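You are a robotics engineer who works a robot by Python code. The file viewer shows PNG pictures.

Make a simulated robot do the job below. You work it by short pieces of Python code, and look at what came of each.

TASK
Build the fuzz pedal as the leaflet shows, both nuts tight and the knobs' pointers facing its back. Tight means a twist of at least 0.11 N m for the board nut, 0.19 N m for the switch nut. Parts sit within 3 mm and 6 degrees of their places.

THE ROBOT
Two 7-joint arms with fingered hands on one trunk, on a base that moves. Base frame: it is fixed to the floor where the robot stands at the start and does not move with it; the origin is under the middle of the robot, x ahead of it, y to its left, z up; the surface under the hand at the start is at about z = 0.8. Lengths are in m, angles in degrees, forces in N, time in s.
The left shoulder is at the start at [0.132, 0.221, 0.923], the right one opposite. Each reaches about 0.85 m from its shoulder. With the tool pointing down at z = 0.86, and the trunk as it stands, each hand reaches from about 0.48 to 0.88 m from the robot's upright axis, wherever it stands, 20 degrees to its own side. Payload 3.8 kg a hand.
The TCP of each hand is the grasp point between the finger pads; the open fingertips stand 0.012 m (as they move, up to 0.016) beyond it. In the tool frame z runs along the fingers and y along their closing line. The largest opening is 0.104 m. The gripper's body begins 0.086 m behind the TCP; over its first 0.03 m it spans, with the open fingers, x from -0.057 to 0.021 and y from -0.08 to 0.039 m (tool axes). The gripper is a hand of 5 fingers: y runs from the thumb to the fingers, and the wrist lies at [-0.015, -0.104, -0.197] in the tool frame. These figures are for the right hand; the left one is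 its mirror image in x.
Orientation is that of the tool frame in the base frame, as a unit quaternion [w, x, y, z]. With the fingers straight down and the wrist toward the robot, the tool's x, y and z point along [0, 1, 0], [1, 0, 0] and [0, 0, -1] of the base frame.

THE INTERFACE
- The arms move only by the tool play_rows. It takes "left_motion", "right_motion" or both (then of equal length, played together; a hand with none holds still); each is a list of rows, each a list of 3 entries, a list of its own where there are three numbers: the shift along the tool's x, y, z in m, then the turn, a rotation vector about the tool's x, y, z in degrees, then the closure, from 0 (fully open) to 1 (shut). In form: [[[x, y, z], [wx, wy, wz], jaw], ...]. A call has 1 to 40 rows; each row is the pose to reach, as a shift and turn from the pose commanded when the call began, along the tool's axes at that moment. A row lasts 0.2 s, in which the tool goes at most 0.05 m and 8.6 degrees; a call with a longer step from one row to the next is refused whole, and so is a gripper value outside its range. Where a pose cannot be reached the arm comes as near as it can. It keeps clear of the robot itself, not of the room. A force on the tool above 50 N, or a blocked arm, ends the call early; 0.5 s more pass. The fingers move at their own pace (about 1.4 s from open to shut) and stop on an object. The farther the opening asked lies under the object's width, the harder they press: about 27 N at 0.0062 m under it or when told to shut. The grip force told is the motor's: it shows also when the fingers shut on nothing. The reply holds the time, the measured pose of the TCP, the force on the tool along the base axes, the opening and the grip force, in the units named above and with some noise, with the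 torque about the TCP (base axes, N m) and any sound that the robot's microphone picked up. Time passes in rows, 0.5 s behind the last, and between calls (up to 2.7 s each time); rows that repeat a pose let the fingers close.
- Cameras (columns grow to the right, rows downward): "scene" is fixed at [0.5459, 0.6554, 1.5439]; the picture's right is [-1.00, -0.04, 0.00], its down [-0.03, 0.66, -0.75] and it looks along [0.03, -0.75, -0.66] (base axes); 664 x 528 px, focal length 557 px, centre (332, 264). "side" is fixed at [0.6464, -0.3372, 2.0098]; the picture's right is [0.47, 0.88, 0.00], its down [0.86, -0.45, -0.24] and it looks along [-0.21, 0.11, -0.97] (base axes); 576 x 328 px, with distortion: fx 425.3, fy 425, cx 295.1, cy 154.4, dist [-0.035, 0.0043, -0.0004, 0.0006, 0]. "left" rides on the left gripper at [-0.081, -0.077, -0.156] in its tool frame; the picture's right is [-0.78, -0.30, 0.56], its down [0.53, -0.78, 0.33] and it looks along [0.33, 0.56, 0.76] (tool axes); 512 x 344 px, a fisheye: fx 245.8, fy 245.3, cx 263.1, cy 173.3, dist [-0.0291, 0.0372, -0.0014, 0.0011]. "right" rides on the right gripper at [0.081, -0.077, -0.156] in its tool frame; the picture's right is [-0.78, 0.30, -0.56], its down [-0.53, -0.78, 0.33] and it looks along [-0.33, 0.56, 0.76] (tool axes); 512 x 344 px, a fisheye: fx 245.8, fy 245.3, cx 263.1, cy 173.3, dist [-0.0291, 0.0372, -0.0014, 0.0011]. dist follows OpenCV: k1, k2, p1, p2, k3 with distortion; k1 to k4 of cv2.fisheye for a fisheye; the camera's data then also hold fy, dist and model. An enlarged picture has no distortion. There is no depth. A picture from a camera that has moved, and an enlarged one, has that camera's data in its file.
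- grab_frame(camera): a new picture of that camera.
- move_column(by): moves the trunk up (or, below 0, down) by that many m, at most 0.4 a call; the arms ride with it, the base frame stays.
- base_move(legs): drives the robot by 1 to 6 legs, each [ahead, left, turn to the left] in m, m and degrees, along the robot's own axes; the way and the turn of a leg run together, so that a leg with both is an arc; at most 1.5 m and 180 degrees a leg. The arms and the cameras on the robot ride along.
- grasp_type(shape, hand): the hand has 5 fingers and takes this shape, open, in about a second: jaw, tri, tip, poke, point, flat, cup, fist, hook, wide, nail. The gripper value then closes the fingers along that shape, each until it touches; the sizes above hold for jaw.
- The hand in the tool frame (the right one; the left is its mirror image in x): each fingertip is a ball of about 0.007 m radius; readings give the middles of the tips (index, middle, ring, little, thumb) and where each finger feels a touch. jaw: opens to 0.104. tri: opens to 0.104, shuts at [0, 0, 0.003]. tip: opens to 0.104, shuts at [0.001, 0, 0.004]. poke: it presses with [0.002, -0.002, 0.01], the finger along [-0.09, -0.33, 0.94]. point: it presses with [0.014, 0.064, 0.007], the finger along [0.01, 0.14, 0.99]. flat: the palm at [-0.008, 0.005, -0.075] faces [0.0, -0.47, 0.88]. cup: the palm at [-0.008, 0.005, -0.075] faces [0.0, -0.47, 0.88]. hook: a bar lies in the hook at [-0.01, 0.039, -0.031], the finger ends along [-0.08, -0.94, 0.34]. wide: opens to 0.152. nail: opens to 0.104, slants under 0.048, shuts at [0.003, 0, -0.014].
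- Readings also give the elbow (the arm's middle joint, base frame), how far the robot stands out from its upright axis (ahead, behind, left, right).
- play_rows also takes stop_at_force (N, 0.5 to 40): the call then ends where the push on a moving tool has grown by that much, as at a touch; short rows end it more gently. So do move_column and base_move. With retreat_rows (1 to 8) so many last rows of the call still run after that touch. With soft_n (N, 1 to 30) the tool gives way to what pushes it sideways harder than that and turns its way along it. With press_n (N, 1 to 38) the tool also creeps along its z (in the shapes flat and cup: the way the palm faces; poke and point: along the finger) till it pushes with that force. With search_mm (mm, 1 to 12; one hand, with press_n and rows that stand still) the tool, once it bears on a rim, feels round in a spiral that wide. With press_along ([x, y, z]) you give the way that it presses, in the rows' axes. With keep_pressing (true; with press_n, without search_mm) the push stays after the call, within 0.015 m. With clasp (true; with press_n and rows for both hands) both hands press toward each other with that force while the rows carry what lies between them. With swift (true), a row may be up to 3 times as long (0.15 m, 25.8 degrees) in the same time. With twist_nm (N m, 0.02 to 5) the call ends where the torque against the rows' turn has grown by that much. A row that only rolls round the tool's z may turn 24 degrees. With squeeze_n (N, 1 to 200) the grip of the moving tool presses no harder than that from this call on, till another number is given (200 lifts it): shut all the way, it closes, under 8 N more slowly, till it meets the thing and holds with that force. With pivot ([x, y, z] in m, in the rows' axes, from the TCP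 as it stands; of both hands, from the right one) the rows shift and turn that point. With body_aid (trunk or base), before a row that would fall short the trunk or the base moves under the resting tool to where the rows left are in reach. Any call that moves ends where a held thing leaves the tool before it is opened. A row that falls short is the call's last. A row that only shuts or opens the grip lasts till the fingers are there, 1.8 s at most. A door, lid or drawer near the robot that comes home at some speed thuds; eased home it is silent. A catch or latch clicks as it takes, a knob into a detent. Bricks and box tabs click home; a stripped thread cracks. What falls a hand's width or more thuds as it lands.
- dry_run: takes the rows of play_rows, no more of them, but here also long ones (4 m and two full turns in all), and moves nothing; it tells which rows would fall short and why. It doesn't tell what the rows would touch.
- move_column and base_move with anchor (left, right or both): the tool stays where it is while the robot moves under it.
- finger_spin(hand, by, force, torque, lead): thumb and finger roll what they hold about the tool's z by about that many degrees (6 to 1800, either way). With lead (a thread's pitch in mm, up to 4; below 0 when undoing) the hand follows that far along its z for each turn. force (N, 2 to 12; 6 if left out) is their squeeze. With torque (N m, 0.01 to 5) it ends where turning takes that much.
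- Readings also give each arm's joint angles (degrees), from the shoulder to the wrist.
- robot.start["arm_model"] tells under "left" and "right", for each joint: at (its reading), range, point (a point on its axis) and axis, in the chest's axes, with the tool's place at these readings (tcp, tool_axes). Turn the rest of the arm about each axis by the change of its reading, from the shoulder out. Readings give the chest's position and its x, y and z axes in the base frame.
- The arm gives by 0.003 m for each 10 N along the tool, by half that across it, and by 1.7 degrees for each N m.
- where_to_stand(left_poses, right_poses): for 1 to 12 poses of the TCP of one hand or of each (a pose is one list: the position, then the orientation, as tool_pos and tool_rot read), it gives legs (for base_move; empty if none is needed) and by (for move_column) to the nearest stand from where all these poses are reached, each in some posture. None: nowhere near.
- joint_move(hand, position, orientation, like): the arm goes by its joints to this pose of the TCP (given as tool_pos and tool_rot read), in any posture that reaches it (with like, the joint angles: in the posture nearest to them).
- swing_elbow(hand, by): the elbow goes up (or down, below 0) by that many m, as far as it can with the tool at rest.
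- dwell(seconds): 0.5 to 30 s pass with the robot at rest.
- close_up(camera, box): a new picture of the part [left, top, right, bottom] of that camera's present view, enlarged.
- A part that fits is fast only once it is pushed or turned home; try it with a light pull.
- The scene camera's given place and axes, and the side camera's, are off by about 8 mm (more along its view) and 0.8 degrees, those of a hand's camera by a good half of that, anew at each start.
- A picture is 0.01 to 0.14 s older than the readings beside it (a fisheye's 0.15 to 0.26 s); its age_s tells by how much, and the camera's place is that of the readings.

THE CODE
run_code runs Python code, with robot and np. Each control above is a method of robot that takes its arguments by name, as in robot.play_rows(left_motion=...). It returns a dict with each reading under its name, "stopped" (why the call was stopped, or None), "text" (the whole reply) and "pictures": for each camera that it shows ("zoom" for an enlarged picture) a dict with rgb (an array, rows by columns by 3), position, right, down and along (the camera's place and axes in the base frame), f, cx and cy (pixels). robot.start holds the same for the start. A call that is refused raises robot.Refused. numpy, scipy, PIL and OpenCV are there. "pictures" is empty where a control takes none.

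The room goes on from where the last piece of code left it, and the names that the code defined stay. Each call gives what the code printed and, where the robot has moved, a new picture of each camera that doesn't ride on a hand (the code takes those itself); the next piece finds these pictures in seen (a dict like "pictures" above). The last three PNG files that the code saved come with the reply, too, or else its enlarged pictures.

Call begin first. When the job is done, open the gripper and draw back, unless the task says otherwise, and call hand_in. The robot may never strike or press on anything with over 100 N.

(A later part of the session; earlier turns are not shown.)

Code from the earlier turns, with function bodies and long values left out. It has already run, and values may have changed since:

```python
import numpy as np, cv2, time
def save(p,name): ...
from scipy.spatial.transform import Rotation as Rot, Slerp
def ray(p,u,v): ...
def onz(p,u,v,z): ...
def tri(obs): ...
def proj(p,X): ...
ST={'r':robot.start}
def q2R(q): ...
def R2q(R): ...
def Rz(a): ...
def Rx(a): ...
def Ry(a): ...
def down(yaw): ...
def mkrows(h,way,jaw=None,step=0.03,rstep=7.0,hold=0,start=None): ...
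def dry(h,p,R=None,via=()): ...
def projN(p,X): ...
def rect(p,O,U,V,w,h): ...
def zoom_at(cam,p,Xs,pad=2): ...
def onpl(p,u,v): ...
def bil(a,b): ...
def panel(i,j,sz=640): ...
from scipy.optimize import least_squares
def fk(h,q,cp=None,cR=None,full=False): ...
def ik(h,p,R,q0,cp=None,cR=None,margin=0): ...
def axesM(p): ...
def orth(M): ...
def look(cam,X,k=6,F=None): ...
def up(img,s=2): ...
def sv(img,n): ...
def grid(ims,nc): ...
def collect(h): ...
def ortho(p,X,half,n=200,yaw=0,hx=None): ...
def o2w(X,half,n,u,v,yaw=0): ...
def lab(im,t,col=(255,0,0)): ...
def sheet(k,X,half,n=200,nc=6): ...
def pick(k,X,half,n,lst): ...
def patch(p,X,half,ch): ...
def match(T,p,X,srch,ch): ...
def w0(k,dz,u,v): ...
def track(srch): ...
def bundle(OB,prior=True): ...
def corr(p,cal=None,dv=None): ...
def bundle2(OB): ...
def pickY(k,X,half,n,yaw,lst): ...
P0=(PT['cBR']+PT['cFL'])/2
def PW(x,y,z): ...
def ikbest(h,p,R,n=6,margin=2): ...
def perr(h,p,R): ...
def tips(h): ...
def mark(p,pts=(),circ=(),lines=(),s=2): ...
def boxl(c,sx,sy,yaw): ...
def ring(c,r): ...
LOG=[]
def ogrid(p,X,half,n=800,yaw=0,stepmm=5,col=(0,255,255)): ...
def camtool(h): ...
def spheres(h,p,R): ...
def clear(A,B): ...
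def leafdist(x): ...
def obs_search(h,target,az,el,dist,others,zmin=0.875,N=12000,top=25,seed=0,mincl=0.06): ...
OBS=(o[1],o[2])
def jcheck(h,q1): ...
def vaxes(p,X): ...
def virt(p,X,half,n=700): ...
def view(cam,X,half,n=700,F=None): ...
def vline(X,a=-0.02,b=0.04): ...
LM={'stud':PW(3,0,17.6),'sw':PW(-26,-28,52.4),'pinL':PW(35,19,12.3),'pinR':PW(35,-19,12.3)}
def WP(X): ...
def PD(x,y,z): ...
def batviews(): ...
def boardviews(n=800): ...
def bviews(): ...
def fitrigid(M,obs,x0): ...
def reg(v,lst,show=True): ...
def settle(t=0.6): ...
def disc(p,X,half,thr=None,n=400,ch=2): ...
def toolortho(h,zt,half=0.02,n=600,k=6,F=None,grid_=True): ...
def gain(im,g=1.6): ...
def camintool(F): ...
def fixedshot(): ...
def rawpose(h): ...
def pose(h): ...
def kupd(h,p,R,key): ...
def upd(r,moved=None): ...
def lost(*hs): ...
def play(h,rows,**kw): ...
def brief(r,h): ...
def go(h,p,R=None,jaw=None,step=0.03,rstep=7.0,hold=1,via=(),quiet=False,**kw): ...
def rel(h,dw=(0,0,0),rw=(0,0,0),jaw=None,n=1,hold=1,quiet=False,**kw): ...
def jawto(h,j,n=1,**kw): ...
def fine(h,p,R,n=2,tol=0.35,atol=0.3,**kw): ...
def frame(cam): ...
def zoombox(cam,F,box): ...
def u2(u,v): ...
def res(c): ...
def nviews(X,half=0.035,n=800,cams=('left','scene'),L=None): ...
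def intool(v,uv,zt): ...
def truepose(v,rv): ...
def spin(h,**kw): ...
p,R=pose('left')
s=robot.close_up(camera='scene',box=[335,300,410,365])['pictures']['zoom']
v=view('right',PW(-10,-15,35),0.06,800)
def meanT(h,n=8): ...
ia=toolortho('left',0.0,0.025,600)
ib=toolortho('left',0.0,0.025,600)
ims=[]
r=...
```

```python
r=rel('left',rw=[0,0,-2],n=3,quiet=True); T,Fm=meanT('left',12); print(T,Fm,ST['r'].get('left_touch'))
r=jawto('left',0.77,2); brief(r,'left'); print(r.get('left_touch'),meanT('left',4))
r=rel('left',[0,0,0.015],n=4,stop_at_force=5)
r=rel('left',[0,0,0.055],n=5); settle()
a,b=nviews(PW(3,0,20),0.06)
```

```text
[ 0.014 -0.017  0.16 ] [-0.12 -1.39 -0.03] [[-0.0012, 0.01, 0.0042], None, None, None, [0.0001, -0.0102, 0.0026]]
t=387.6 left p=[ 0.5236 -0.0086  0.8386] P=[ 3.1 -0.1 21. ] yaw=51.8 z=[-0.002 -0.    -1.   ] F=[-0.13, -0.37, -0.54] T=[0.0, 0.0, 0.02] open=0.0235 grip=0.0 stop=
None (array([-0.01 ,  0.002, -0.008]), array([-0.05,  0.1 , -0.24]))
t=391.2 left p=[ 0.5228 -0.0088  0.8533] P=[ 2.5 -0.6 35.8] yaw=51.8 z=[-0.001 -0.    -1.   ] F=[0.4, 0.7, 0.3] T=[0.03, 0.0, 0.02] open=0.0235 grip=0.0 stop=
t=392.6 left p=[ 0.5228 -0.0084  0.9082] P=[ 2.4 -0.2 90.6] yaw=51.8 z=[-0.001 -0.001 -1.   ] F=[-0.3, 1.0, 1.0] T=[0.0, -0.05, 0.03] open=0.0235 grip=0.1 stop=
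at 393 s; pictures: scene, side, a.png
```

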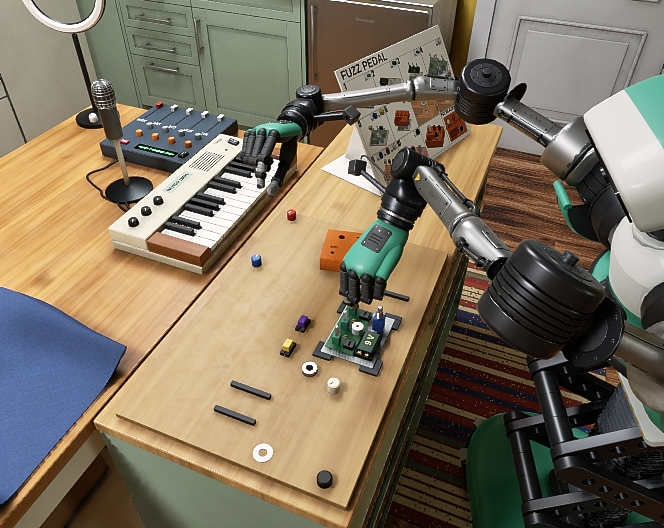

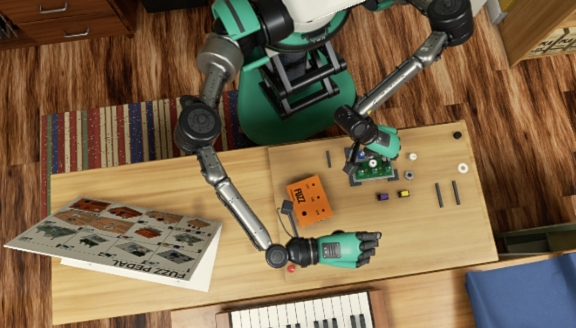

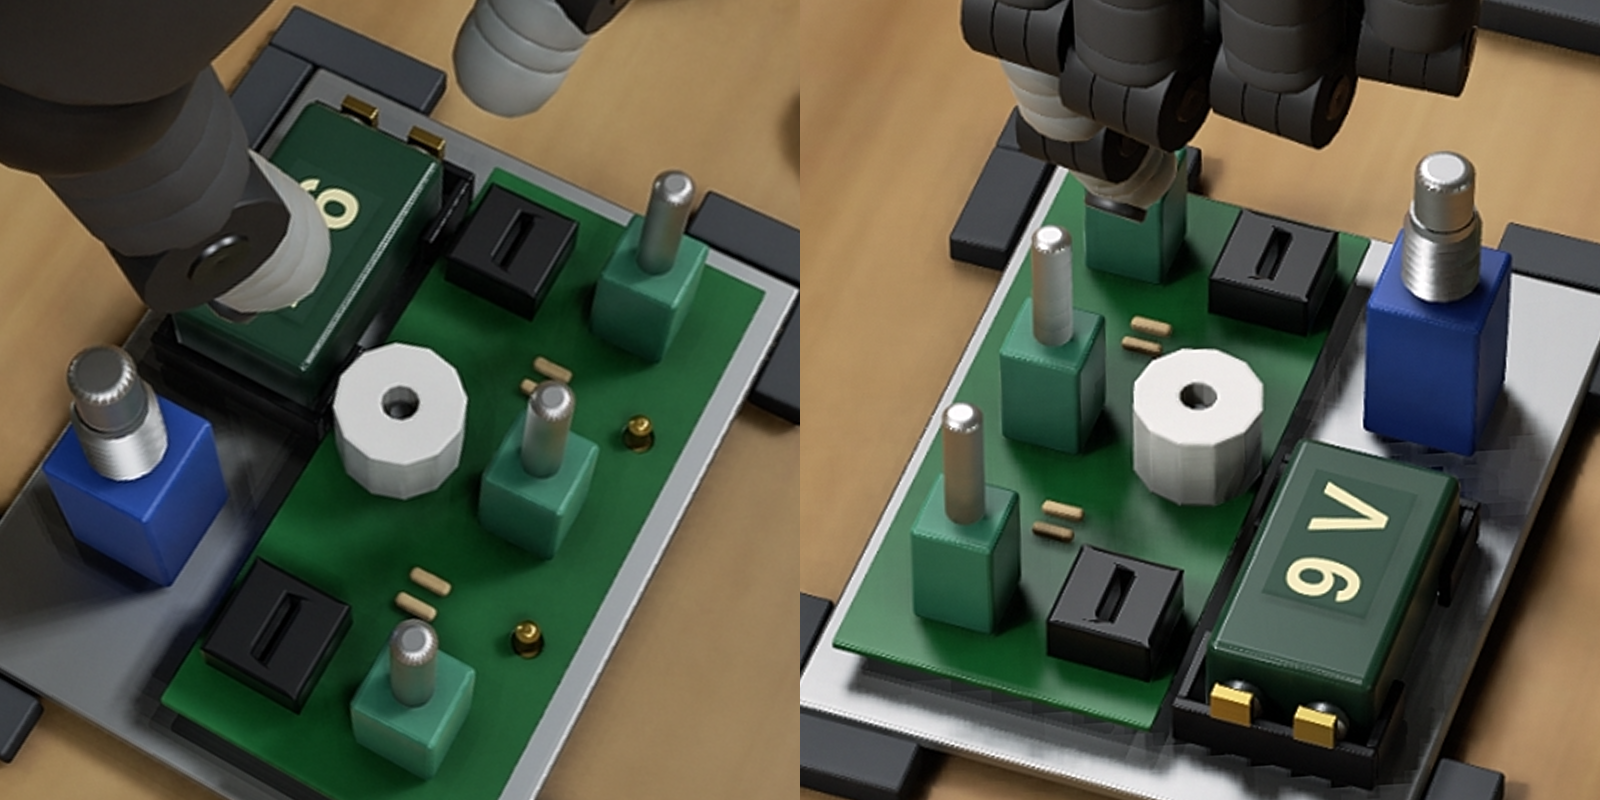

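```python
A0,B0=a,b
YEL=o2w([0.638,0.028,0.8325],0.025,300,140,143,-20); PUR=o2w([0.619,-0.027,0.8325],0.025,300,149,148,-20); print(YEL,PUR)
Ry70=down(70)
print(dry('left',YEL,Ry70,via=[(YEL+[0,0,0.07],Ry70)]).split('\n')[0],ikbest('left',YEL,Ry70), round(clear(spheres('right',*pose('right')),spheres('left',YEL+[0,0,0.05],Ry70)),3))
```

```text
[0.6396 0.0291 0.8325] [ 0.6193 -0.027   0.8325]
every row is in reach (array([ 119.,    0., -107.,   59.,   79., -104.,  124.]), np.float64(0.0)) 0.021
at 393 s; pictures: scene, side
```

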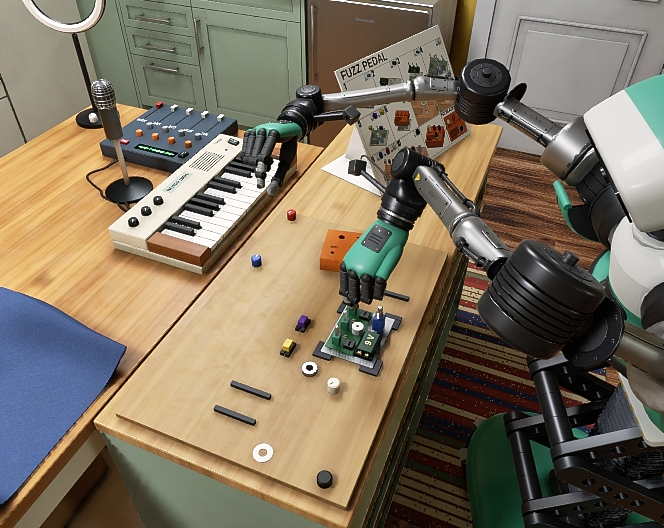

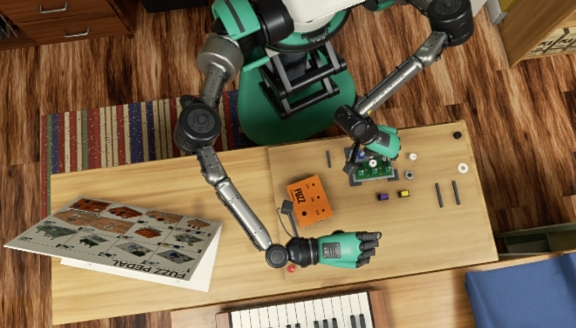

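```python
OB2=(OBS[0]+[-0.01,-0.05,0.0],OBS[1])
for X in (YEL,YEL+[0,0,0.06],PW(3,37,29),PW(3,37,80),pose('left')[0]): print(round(clear(spheres('right',*OB2),spheres('left',X,Ry70)),3),end=' ')
go('left',[0.58,0.06,0.92],Ry70,step=0.02,jaw=0.70)
go('right',*OB2,step=0.02)
go('left',YEL+[0,0,0.03],Ry70,via=[(YEL+[0,0,0.07],Ry70)],step=0.015); settle(); fine('left',YEL+[0,0,0.03],Ry70); settle()
F=frame('left'); z=look('left',YEL,6,F); sv(ogrid(z,YEL,0.03,600,70),'a.png')
FS=frame('scene'); SZ=zoombox('scene',FS,[305,290,415,378]); sv(up(SZ['rgb'],2),'b.png')
RB=view('right',PW(0,0,20),0.07,1000); sv(RB['rgb'],'c.png')
```

```text
0.046 0.077 0.071 0.096 0.09 t=394.7 left p=[0.5797 0.0604 0.9198] P=[ 32.7  83.8 102.2] yaw=69.8 z=[-0.003 -0.    -1.   ] F=[0.4, -0.4, -0.6] T=[-0.04, 0.02, 0.03] open=0.0297 grip=0.1 stop=
t=396.8 right p=[ 0.6478 -0.1577  0.9067] P=[170.5 -98.4  89.1] yaw=55.5 z=[ 0.163  0.747 -0.645] F=[-0.3, 0.1, 0.6] T=[0.0, 0.01, 0.0] open=0.021 grip=0.0 stop=
t=399.0 left p=[0.6391 0.0286 0.8625] P=[99.3 73.9 45. ] yaw=70.1 z=[-0.    -0.002 -1.   ] F=[-0.1, -0.1, 0.0] T=[0.01, 0.0, -0.02] open=0.0297 grip=0.0 stop=
  fine err [-0.2  0.3 -0. ] 0.05
at 401 s; pictures: scene, side, a.png, b.png, c.png
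```

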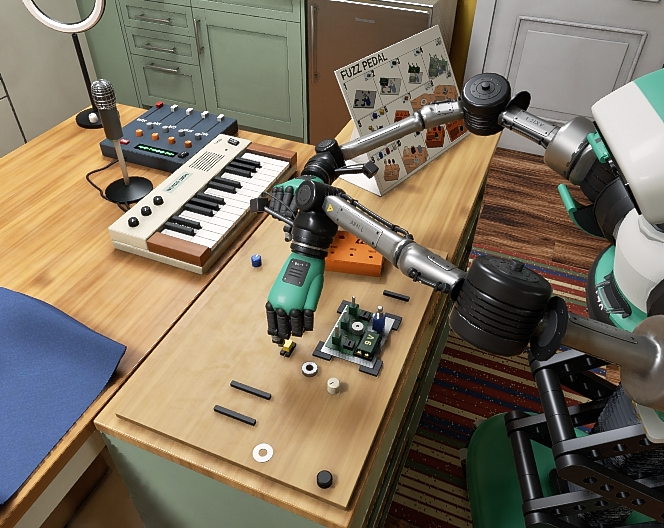

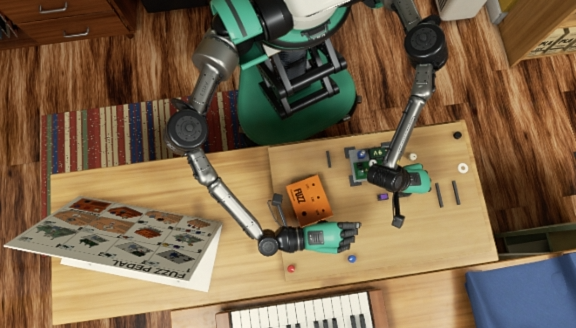

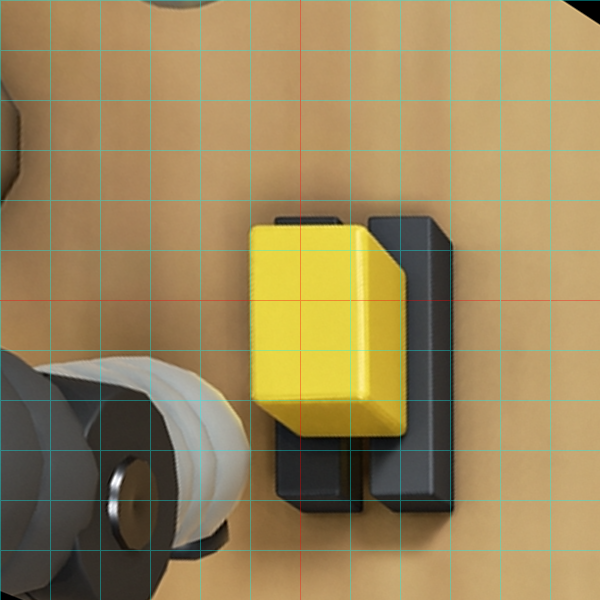

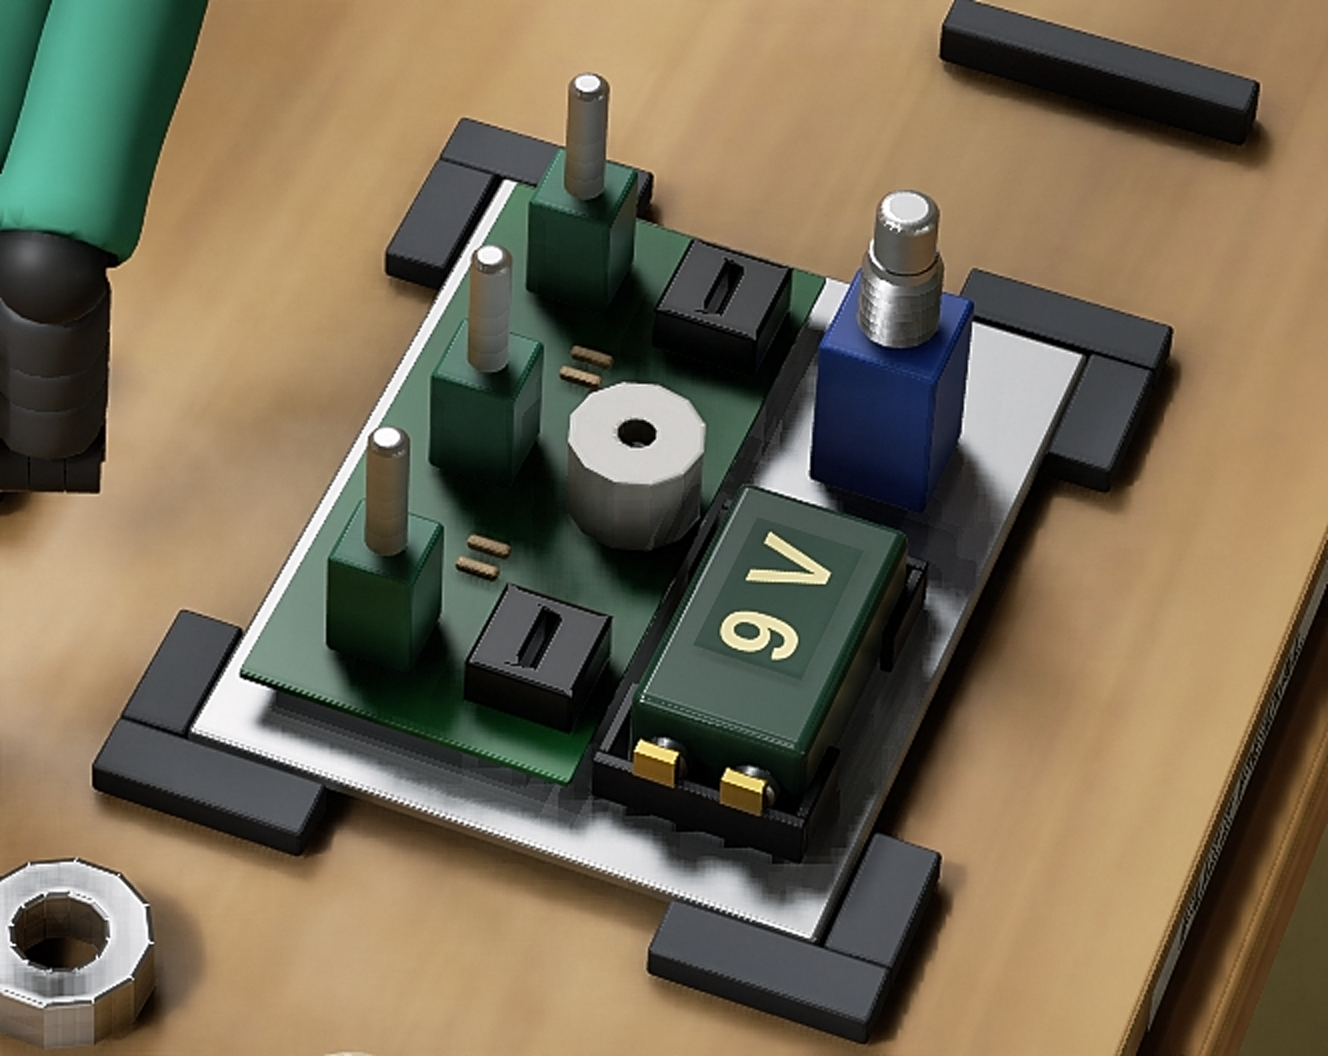

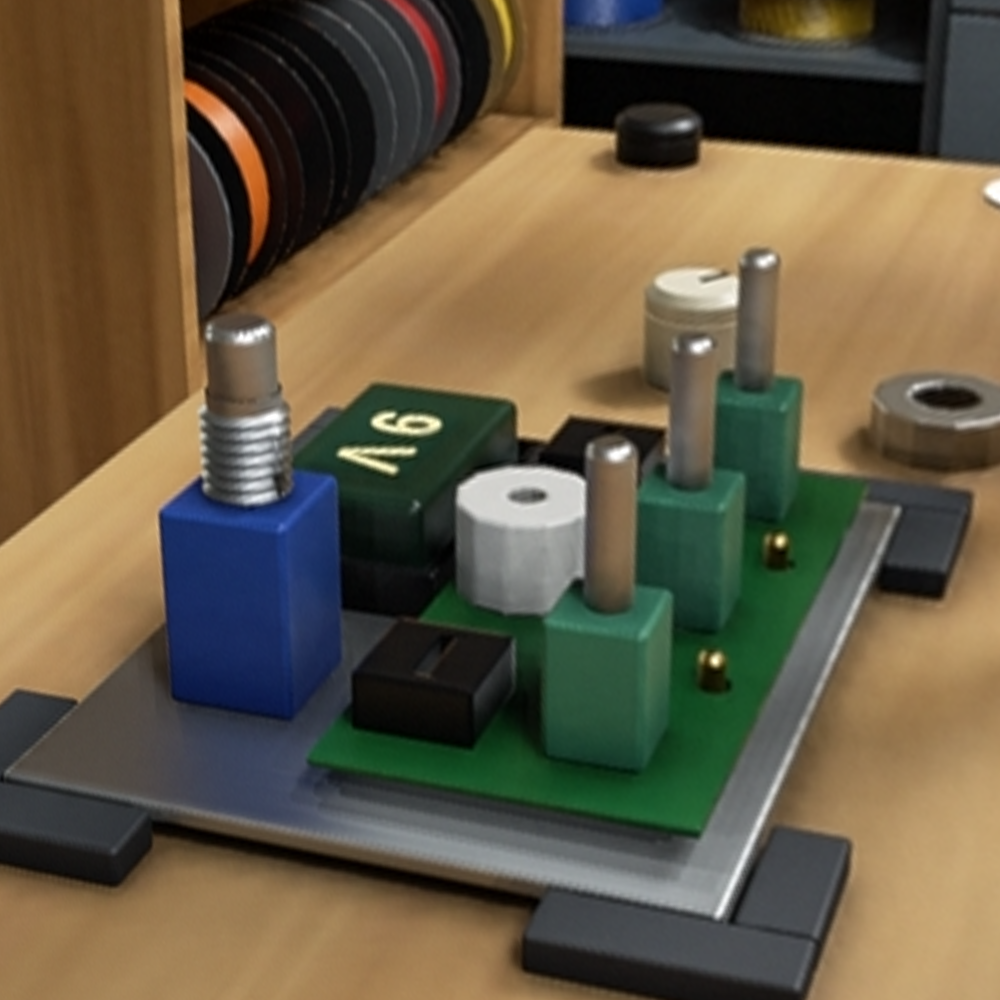

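```python
def adj(v,x):
    q=dict(v); M=Rot.from_rotvec(x[:3]).as_matrix()@axesM(v); q['right'],q['down'],q['along']=M.T; q['position']=v['position']+x[3:]; return q
def multiview(views,fixed=(0,)):
    names=sorted({k for v,d in views for k in d if sum(k in dd for _,dd in views)>1})
    X0=np.array([tri([(v,*d[k]) for v,d in views if k in d])[0] for k in names]); nv=len(views)
    def res(x):
        out=[]
        for i,(v,d) in enumerate(views):
            q=v if i in fixed else adj(v,x[6*i:6*i+6])
            for j,k in enumerate(names):
                if k in d:
                    X=x[6*nv+3*j:6*nv+3*j+3]; out+=list((proj(q,X)-d[k])/q['f']*np.linalg.norm(X-q['position'])/0.0002)
        return np.r_[out,(x[:6*nv].reshape(-1,6)/[.003,.003,.003,.001,.001,.001]).ravel()]
    s=least_squares(res,np.r_[np.zeros(6*nv),X0.ravel()],x_scale=0.001,loss='soft_l1',f_scale=2)
    print('rms mm',round(np.sqrt(np.mean(s.fun[:-6*nv]**2))*0.2,2))
    out={k:s.x[6*nv+3*j:6*nv+3*j+3] for j,k in enumerate(names)}
    for k in out: print(' ',k,WP(out[k]).round(1))
    return out
sc={k:u2(*v) for k,v in {'sw':(907,207),'nut':(636,432),'s1':(387,437),'s2':(490,255),'s3':(589,83),'slotL':(537,637),'slotR':(724,285),'cBL':(190,734),'cBR':(500,180),'cFR':(1085,355),'bBL':(240,673),'bFR':(827,279),'Vtip':(831,576)}.items()}
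lf={'sw':(104,368),'nut':(400,402),'s1':(676,184),'s2':(552,395),'s3':(414,639),'slotL':(514,241),'slotR':(278,626),'pinL':(640,424),'pinR':(527,630),'cBL':(798,292),'bBL':(765,292),'bFR':(161,701)}
rt={'sw':(241,322),'nut':(527,495),'s1':(760,253),'s2':(694,338),'s3':(611,443),'slotR':(436,654),'pinL':(777,534),'pinR':(712,653),'cBL':(899,506),'cBR':(720,917),'cFR':(5,777),'bBL':(868,481),'bFR':(309,760),'Vtip':(339,456)}
LM.update(multiview([(SZ,sc),(A0,lf),(RB,rt)]))
```

```text
rms mm 0.1
  Vtip [-30.4  12.1  17.5]
  bBL [42.6 52.3  7.1]
  bFR [ -7.5 -53.1   6.2]
  cBL [47.  59.6  0.1]
  cBR [ 46.9 -59.6  -0.1]
  cFR [-46.6 -59.4  -0.4]
  nut [ 3.3  0.2 21.1]
  pinL [35.3 18.7 11.7]
  pinR [ 35.  -19.2  11.4]
  s1 [26.7 37.7 47.4]
  s2 [26.4 -0.3 47.3]
  s3 [ 26.2 -38.4  47.3]
  slotL [ 4.1 36.6 15.2]
  slotR [  3.6 -37.4  15.2]
  sw [-26.  -27.3  52.4]
at 401 s; pictures: none, as the robot has not moved
```

```python
Gy=o2w(YEL,0.03,600,306,308,70); Gy[2]=0.8322
go('left',Gy,Ry70,step=0.005,stop_at_force=3); settle(); fine('left',Gy,Ry70); print(ST['r'].get('left_touch'))
r=jawto('left',1.0,4,squeeze_n=16); brief(r,'left'); print(r['left_fingertips'],r.get('left_touch')); settle()
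ZT=pose('left')[0][2]-0.8325; print(ZT)
i1=toolortho('left',ZT)
r=rel('left',[0,0,0.012],n=5); r=rel('left',[0,0,0.035],n=4); settle()
i2=toolortho('left',ZT); sv(np.hstack([i1,i2]),'a.png')
p,R=pose('left'); v=view('right',p+[0,0,-0.008],0.03,700); v2=view('scene',p+[0,0,-0.008],0.03,700); sv(np.hstack([v['rgb'],v2['rgb']]),'b.png')
```

```text
t=402.9 left p=[0.64   0.0284 0.8321] P=[100.2  74.   14.5] yaw=70.0 z=[-0.001  0.001 -1.   ] F=[-0.4, 0.6, -0.4] T=[-0.02, 0.01, 0.0] open=0.0297 grip=0.1 stop=
  fine err [ 0.1  0.3 -0.1] 0.06
None
t=405.6 left p=[0.6399 0.0285 0.832 ] P=[100.1  74.2  14.4] yaw=70.0 z=[-0.001  0.001 -1.   ] F=[-1.08, 0.32, 0.06] T=[0.0, 0.02, 0.01] open=0.0121 grip=15.6 stop=
[[-0.0027, 0.0113, 0.0037], [0.0097, -0.0028, -0.0582], [0.0244, -0.0059, -0.0653], [0.0359, -0.0068, -0.0697], [0.0002, -0.0139, 0.0023]] [[-0.0036, 0.0082, 0.0035], None, None, None, [-0.0006, -0.0098, 0.0024]]
-0.0004890373523650515
t=407.6 left p=[0.6397 0.0288 0.8442] P=[99.8 74.4 26.6] yaw=70.1 z=[-0.001  0.002 -1.   ] F=[-0.4, 0.7, -0.1] T=[-0.01, 0.02, -0.05] open=0.0122 grip=16.0 stop=
t=408.7 left p=[0.6398 0.0288 0.879 ] P=[99.9 74.4 61.5] yaw=70.1 z=[-0.001  0.002 -1.   ] F=[-0.1, -0.4, -0.1] T=[0.0, 0.03, -0.03] open=0.0122 grip=16.2 stop=
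at 409 s; pictures: scene, side, a.png, b.png
```

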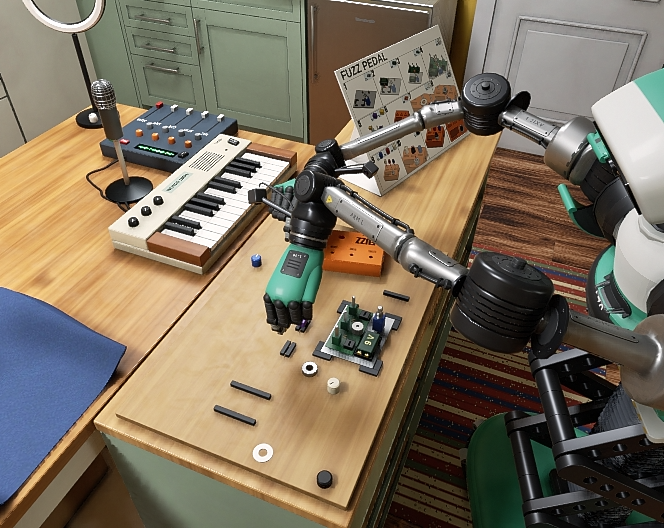

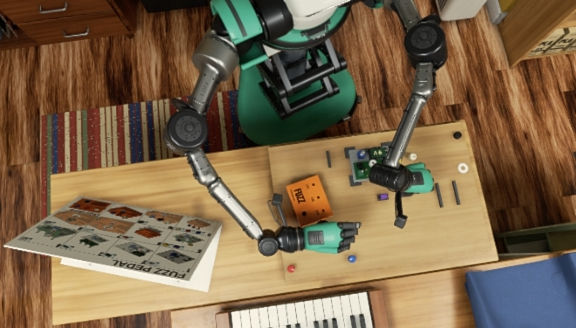

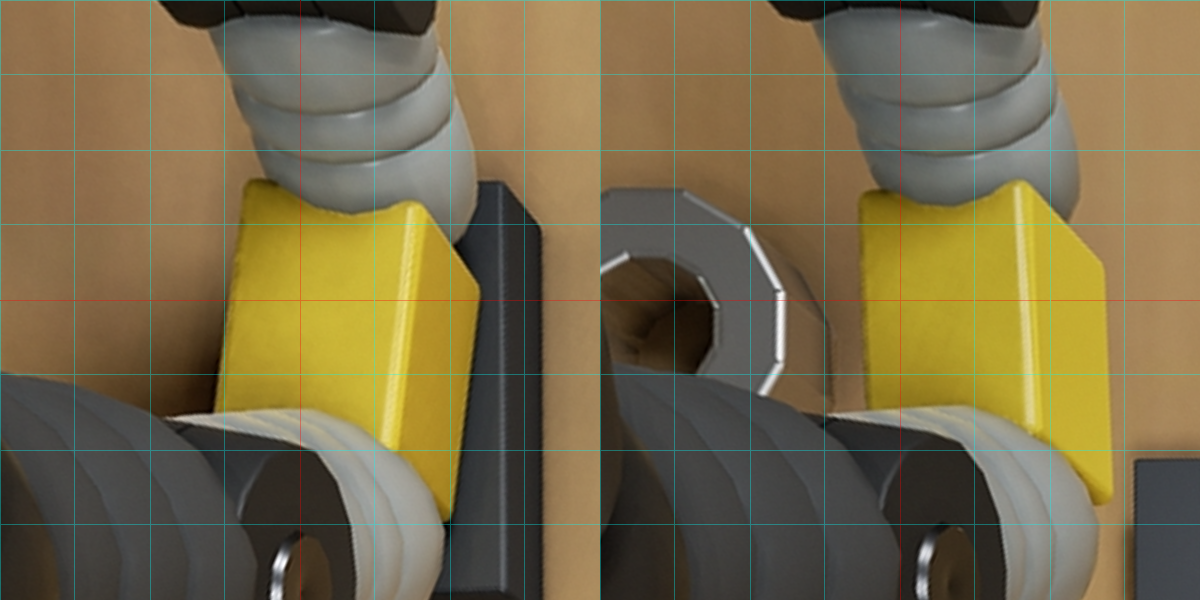

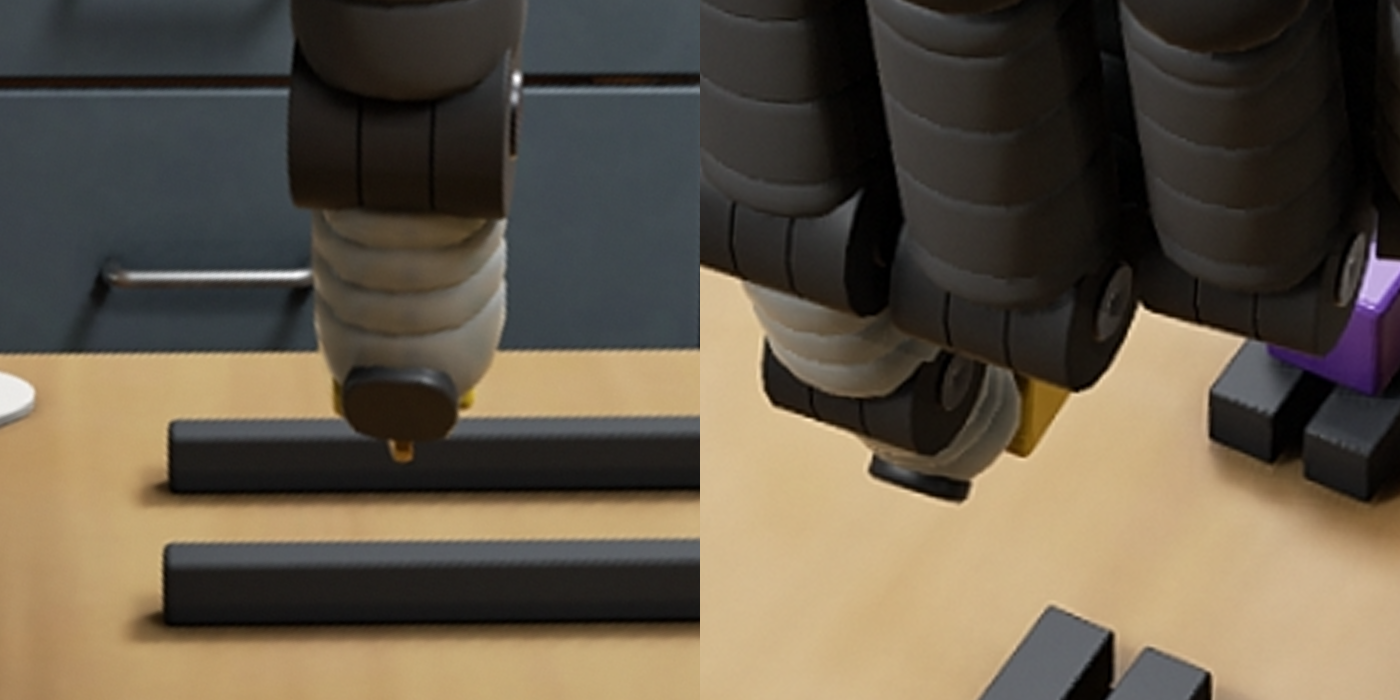

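```python
ml=np.array([-0.0032,-0.0011,-0.0005]); Rm=down(66.9)
Tm=LM['slotL']+[0,0,0.012+0.012]-Rm@ml
go('left',Tm+[0,0,0.03],Rm,via=[([0.62,0.03,0.90],None),(Tm+[0,0,0.045],Rm)],step=0.02)
go('left',Tm,Rm,step=0.006,stop_at_force=3); settle(); fine('left',Tm,Rm); settle()
a,b=nviews(LM['slotL']+[0,0,0.014],0.035,cams=('left','right'),L=[vline(LM['slotL'],0,0.03)])
i2=toolortho('left',-0.0005); c=view('scene',LM['slotL']+[0,0,0.012],0.03,600); sv(np.hstack([i2,mark(c,lines=[vline(LM['slotL'],0,0.03)],s=1)]),'b.png')
```

```text
t=411.3 left p=[0.5344 0.0286 0.8857] P=[ 0.8 38.6 68.1] yaw=67.0 z=[-0.    -0.002 -1.   ] F=[0.4, 0.0, -0.7] T=[0.03, 0.04, 0.0] open=0.0122 grip=15.5 stop=
t=412.9 left p=[0.5349 0.028  0.8564] P=[ 1.4 38.1 38.8] yaw=66.9 z=[-0.    -0.001 -1.   ] F=[1.0, 0.3, 0.2] T=[-0.03, -0.02, 0.0] open=0.0122 grip=16.0 stop=
  fine err [0. 0. 0.] 0.0
at 415 s; pictures: scene, side, a.png, b.png
```

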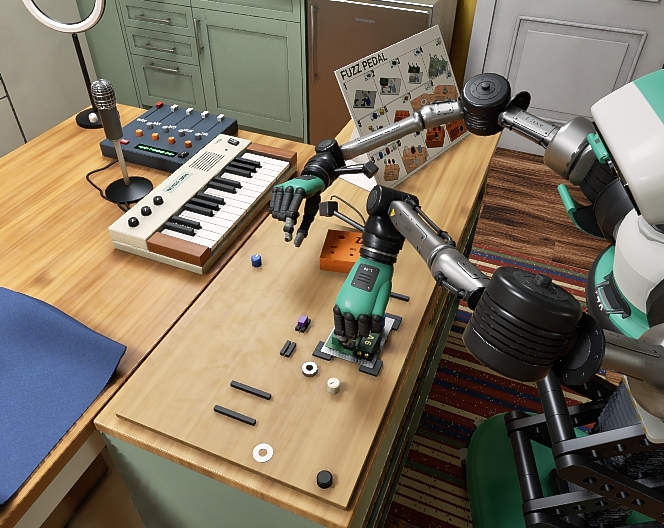

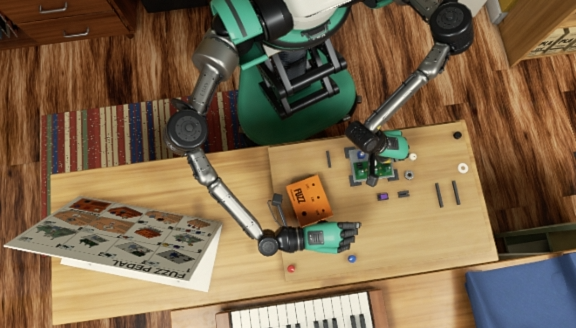

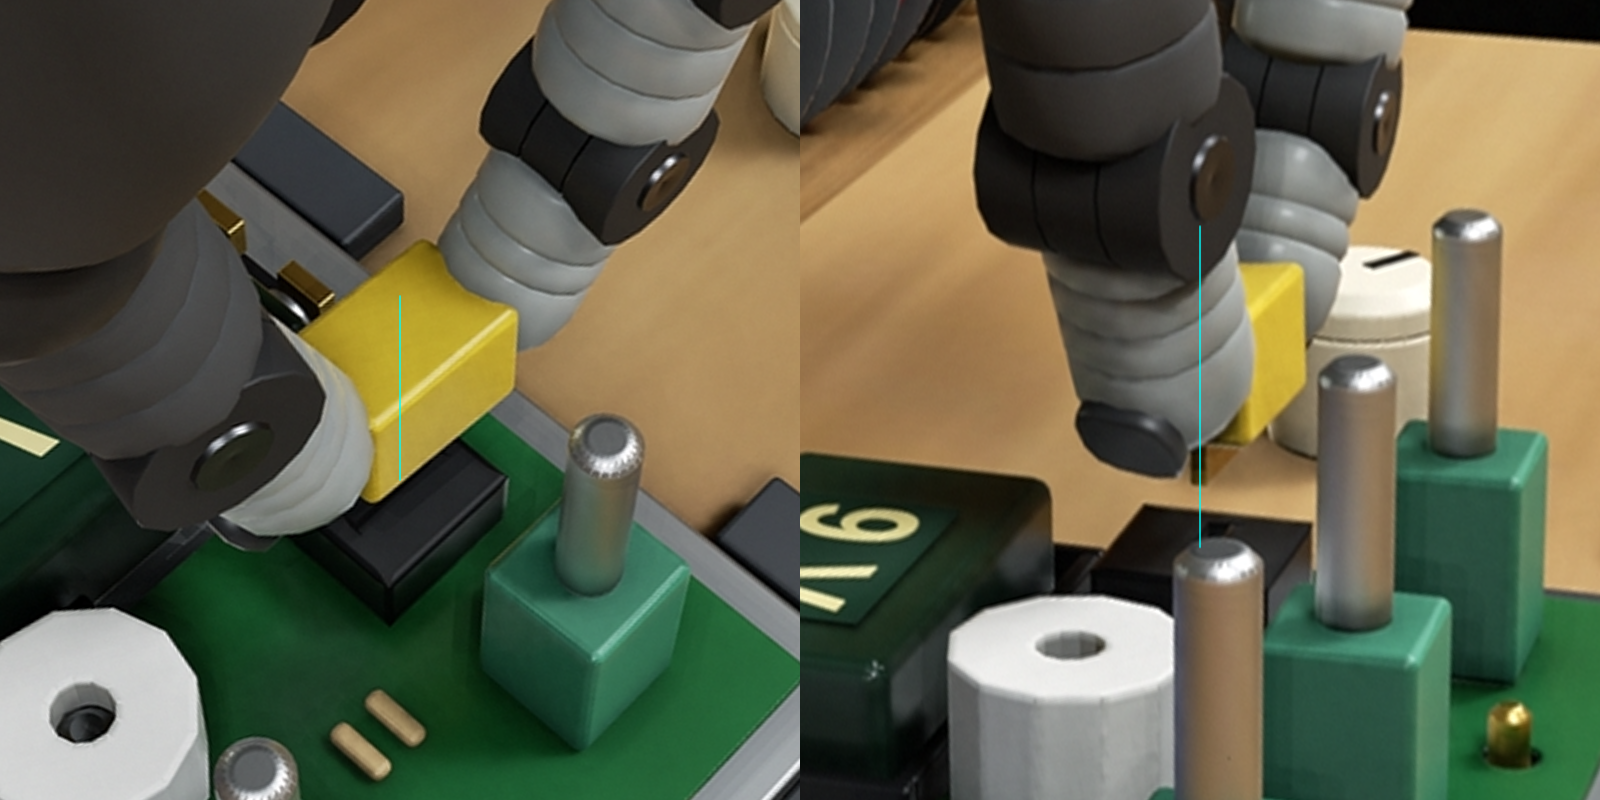

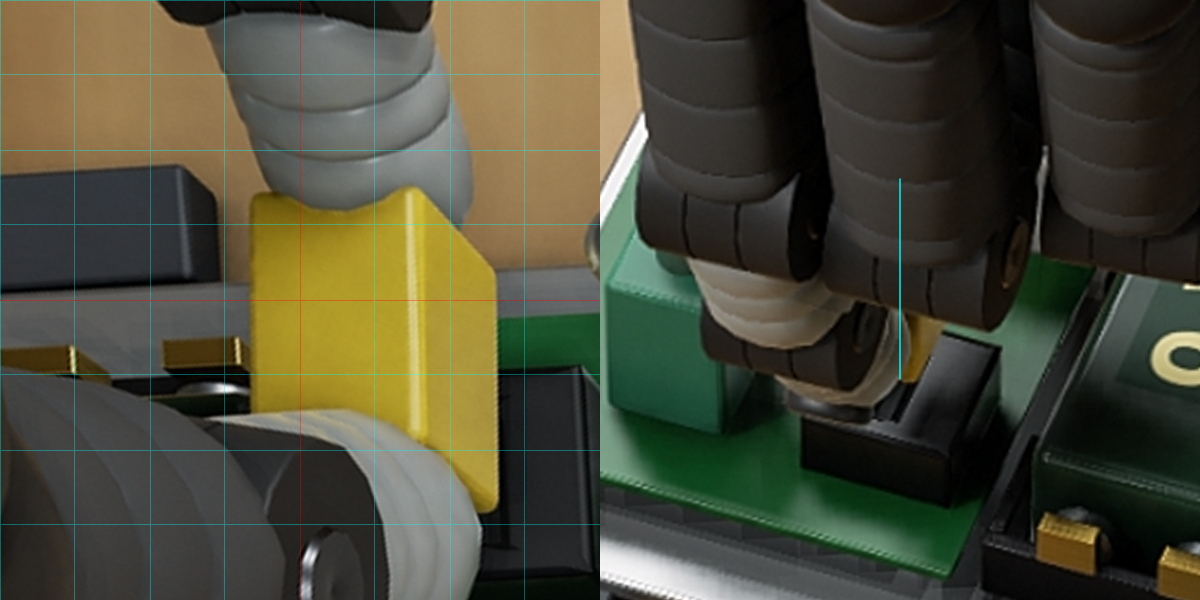

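```python
MM={'tBL':(5.6,8.6,-0.3),'tBR':(5.6,-8.6,-0.3),'bBL':(5.6,8.6,-11.7),'bBR':(5.6,-8.6,-11.7),'tFL':(-5.6,8.6,-0.3),'tFR':(-5.6,-8.6,-0.3),'bFR':(-5.6,-8.6,-11.7),'bFL':(-5.6,8.6,-11.7)}
ra=reg(a,[('s1',(606,436)),('nut',(83,712)),('s2',(255,769))]); rb=reg(b,[('s1',(667,217)),('s2',(557,364)),('s3',(418,547)),('nut',(270,645))])
x=fitrigid(MM,[(ra,[('tBL',(513,311)),('tBR',(375,432)),('bBL',(514,390)),('bBR',(374,501)),('tFL',(424,242))]),(rb,[('tBL',(500,265)),('bBL',(503,386)),('bBR',(447,443))])],[4,37,39,0,0,0])
for zb in (21,22,23): print(WP(onz(rb,398,484,P0[2]+zb/1000)).round(1))
print(WP(LM['slotL']),WP(pose('left')[0]))
```

```text
reg [[-1.4, -1.6], [0.5, 0.5], [0.2, 1.1]] [ 0.4 -0.6 -1.3  0.7  0.4  0. ]
  reg [[-0.7, 1.0], [0.5, 1.1], [1.4, -3.0], [-1.1, 1.2]] [ 0.9 -0.2  0.3 -0.6 -0.3 -0.4]
pose [ 4.25 37.88 39.32 -2.44 -1.96 -1.24] res [[4.0, -0.0], [-2.0, -3.0], [-3.0, -1.0], [-0.0, 4.0], [-2.0, -4.0], [2.0, -1.0], [1.0, 1.0], [2.0, 2.0]]
[ 3.3 36.3 21. ]
[ 4.  33.9 22. ]
[ 4.7 31.5 23. ]
[ 4.0587 36.6043 15.1772] [ 1.4368 38.0724 38.8835]
at 415 s; pictures: none, as the robot has not moved
```

```python
rel('left',PD(-0.5,-0.8,-3),n=2,quiet=True)
r=rel('left',PD(0,0,-11),n=11,stop_at_force=3); settle(); brief(ST['r'],'left'); print(ST['r'].get('left_touch'))
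a,b=nviews(LM['slotL']+[0,0,0.008],0.035,cams=('left','right'))
```

```text
extra: {'heard': 'snap'}
t=418.2 left p=[0.5327 0.0279 0.8463] P=[-0.5 37.4 28.7] yaw=66.8 z=[-0.    -0.002 -1.   ] F=[1.4, 0.1, -0.6] T=[0.04, -0.03, 0.0] open=0.0121 grip=16.0 stop=stopped in row 12 (left hand): the force on the tool changed by as muc
t=418.8 left p=[0.5327 0.0279 0.8463] P=[-0.5 37.4 28.7] yaw=66.8 z=[-0.    -0.002 -1.   ] F=[1.29, 0.62, -0.09] T=[0.04, 0.0, 0.03] open=0.0121 grip=15.6 stop=
[[-0.0034, 0.0075, 0.0047], None, None, None, [-0.0029, -0.0094, 0.0033]]
at 419 s; pictures: scene, side, a.png
```

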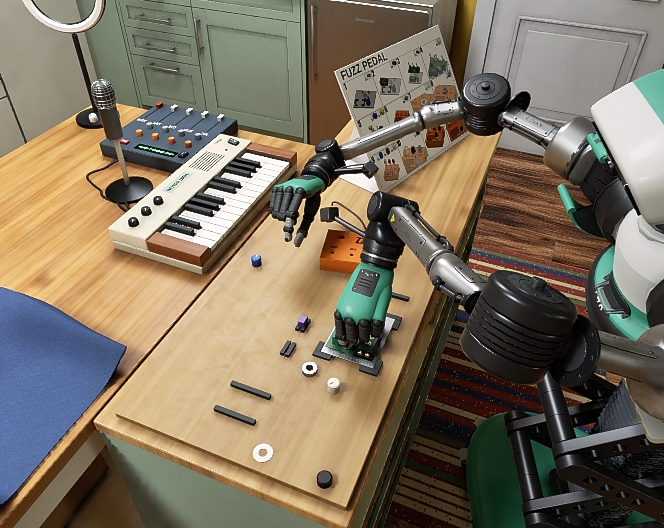

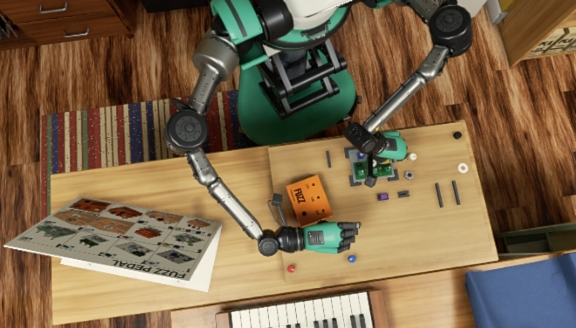

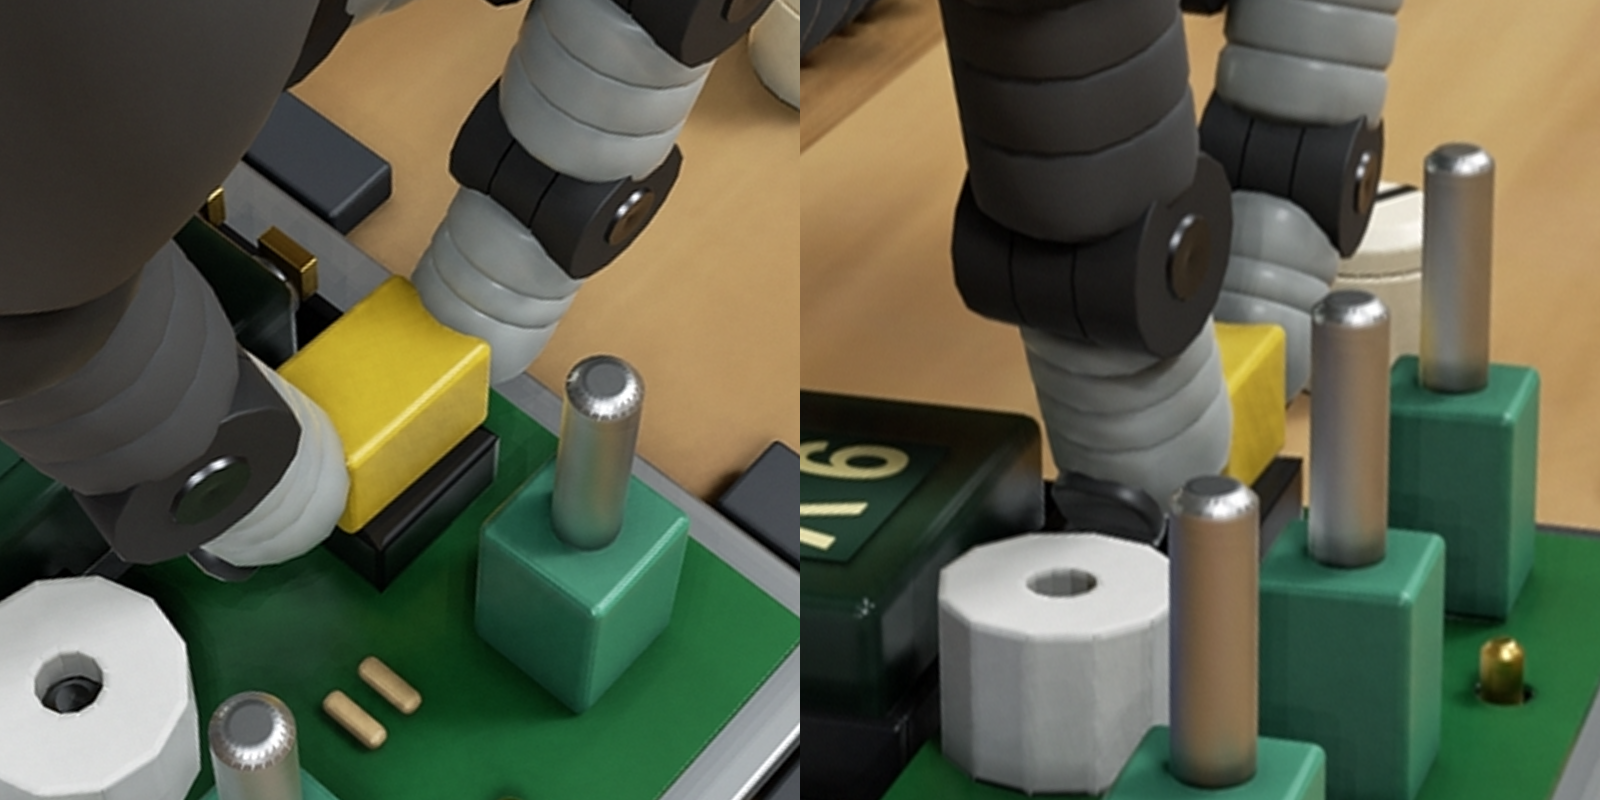

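```python
r=rel('left',n=1,hold=8,press_n=8); settle()
r=jawto('left',0.775,2); brief(r,'left'); print(r.get('left_touch'))
r=rel('left',[0,0,0.015],n=4,stop_at_force=5)
r=rel('left',[0,0,0.06],n=5)
r=go('left',[0.56,0.20,0.93],down(40),step=0.02); settle()
a,b=nviews(LM['slotL']+[0,0,0.005],0.03,cams=('scene','right'))
```

```text
t=420.8 left p=[0.5336 0.0266 0.8442] P=[ 0.7 36.4 26.7] yaw=66.8 z=[ 0.003 -0.003 -1.   ] F=[0.21, 0.09, 7.21] T=[0.01, -0.01, 0.04] open=0.0122 grip=16.4 stop=
t=424.0 left p=[0.5329 0.0262 0.8444] P=[ 0.2 35.8 26.8] yaw=66.8 z=[ 0.003 -0.003 -1.   ] F=[0.35, 0.36, 0.44] T=[-0.03, 0.02, 0.03] open=0.0258 grip=0.1 stop=
None
t=425.2 left p=[0.5334 0.0256 0.8544] P=[ 0.8 35.4 36.8] yaw=66.8 z=[ 0.004 -0.003 -1.   ] F=[0.1, -0.1, -0.1] T=[0.0, -0.02, -0.01] open=0.0263 grip=0.1 stop=
t=426.9 left p=[0.5332 0.0264 0.9138] P=[ 0.4 36.1 96.2] yaw=66.8 z=[ 0.004 -0.003 -1.   ] F=[0.0, 0.8, 0.4] T=[0.0, 0.01, 0.0] open=0.0263 grip=0.1 stop=
t=429.4 left p=[0.5615 0.1997 0.931 ] P=[-31.6 208.7 113.4] yaw=40.0 z=[-0.001  0.001 -1.   ] F=[-0.2, 0.0, -0.2] T=[0.01, 0.0, -0.02] open=0.0263 grip=0.0 stop=
at 430 s; pictures: scene, side, a.png
```

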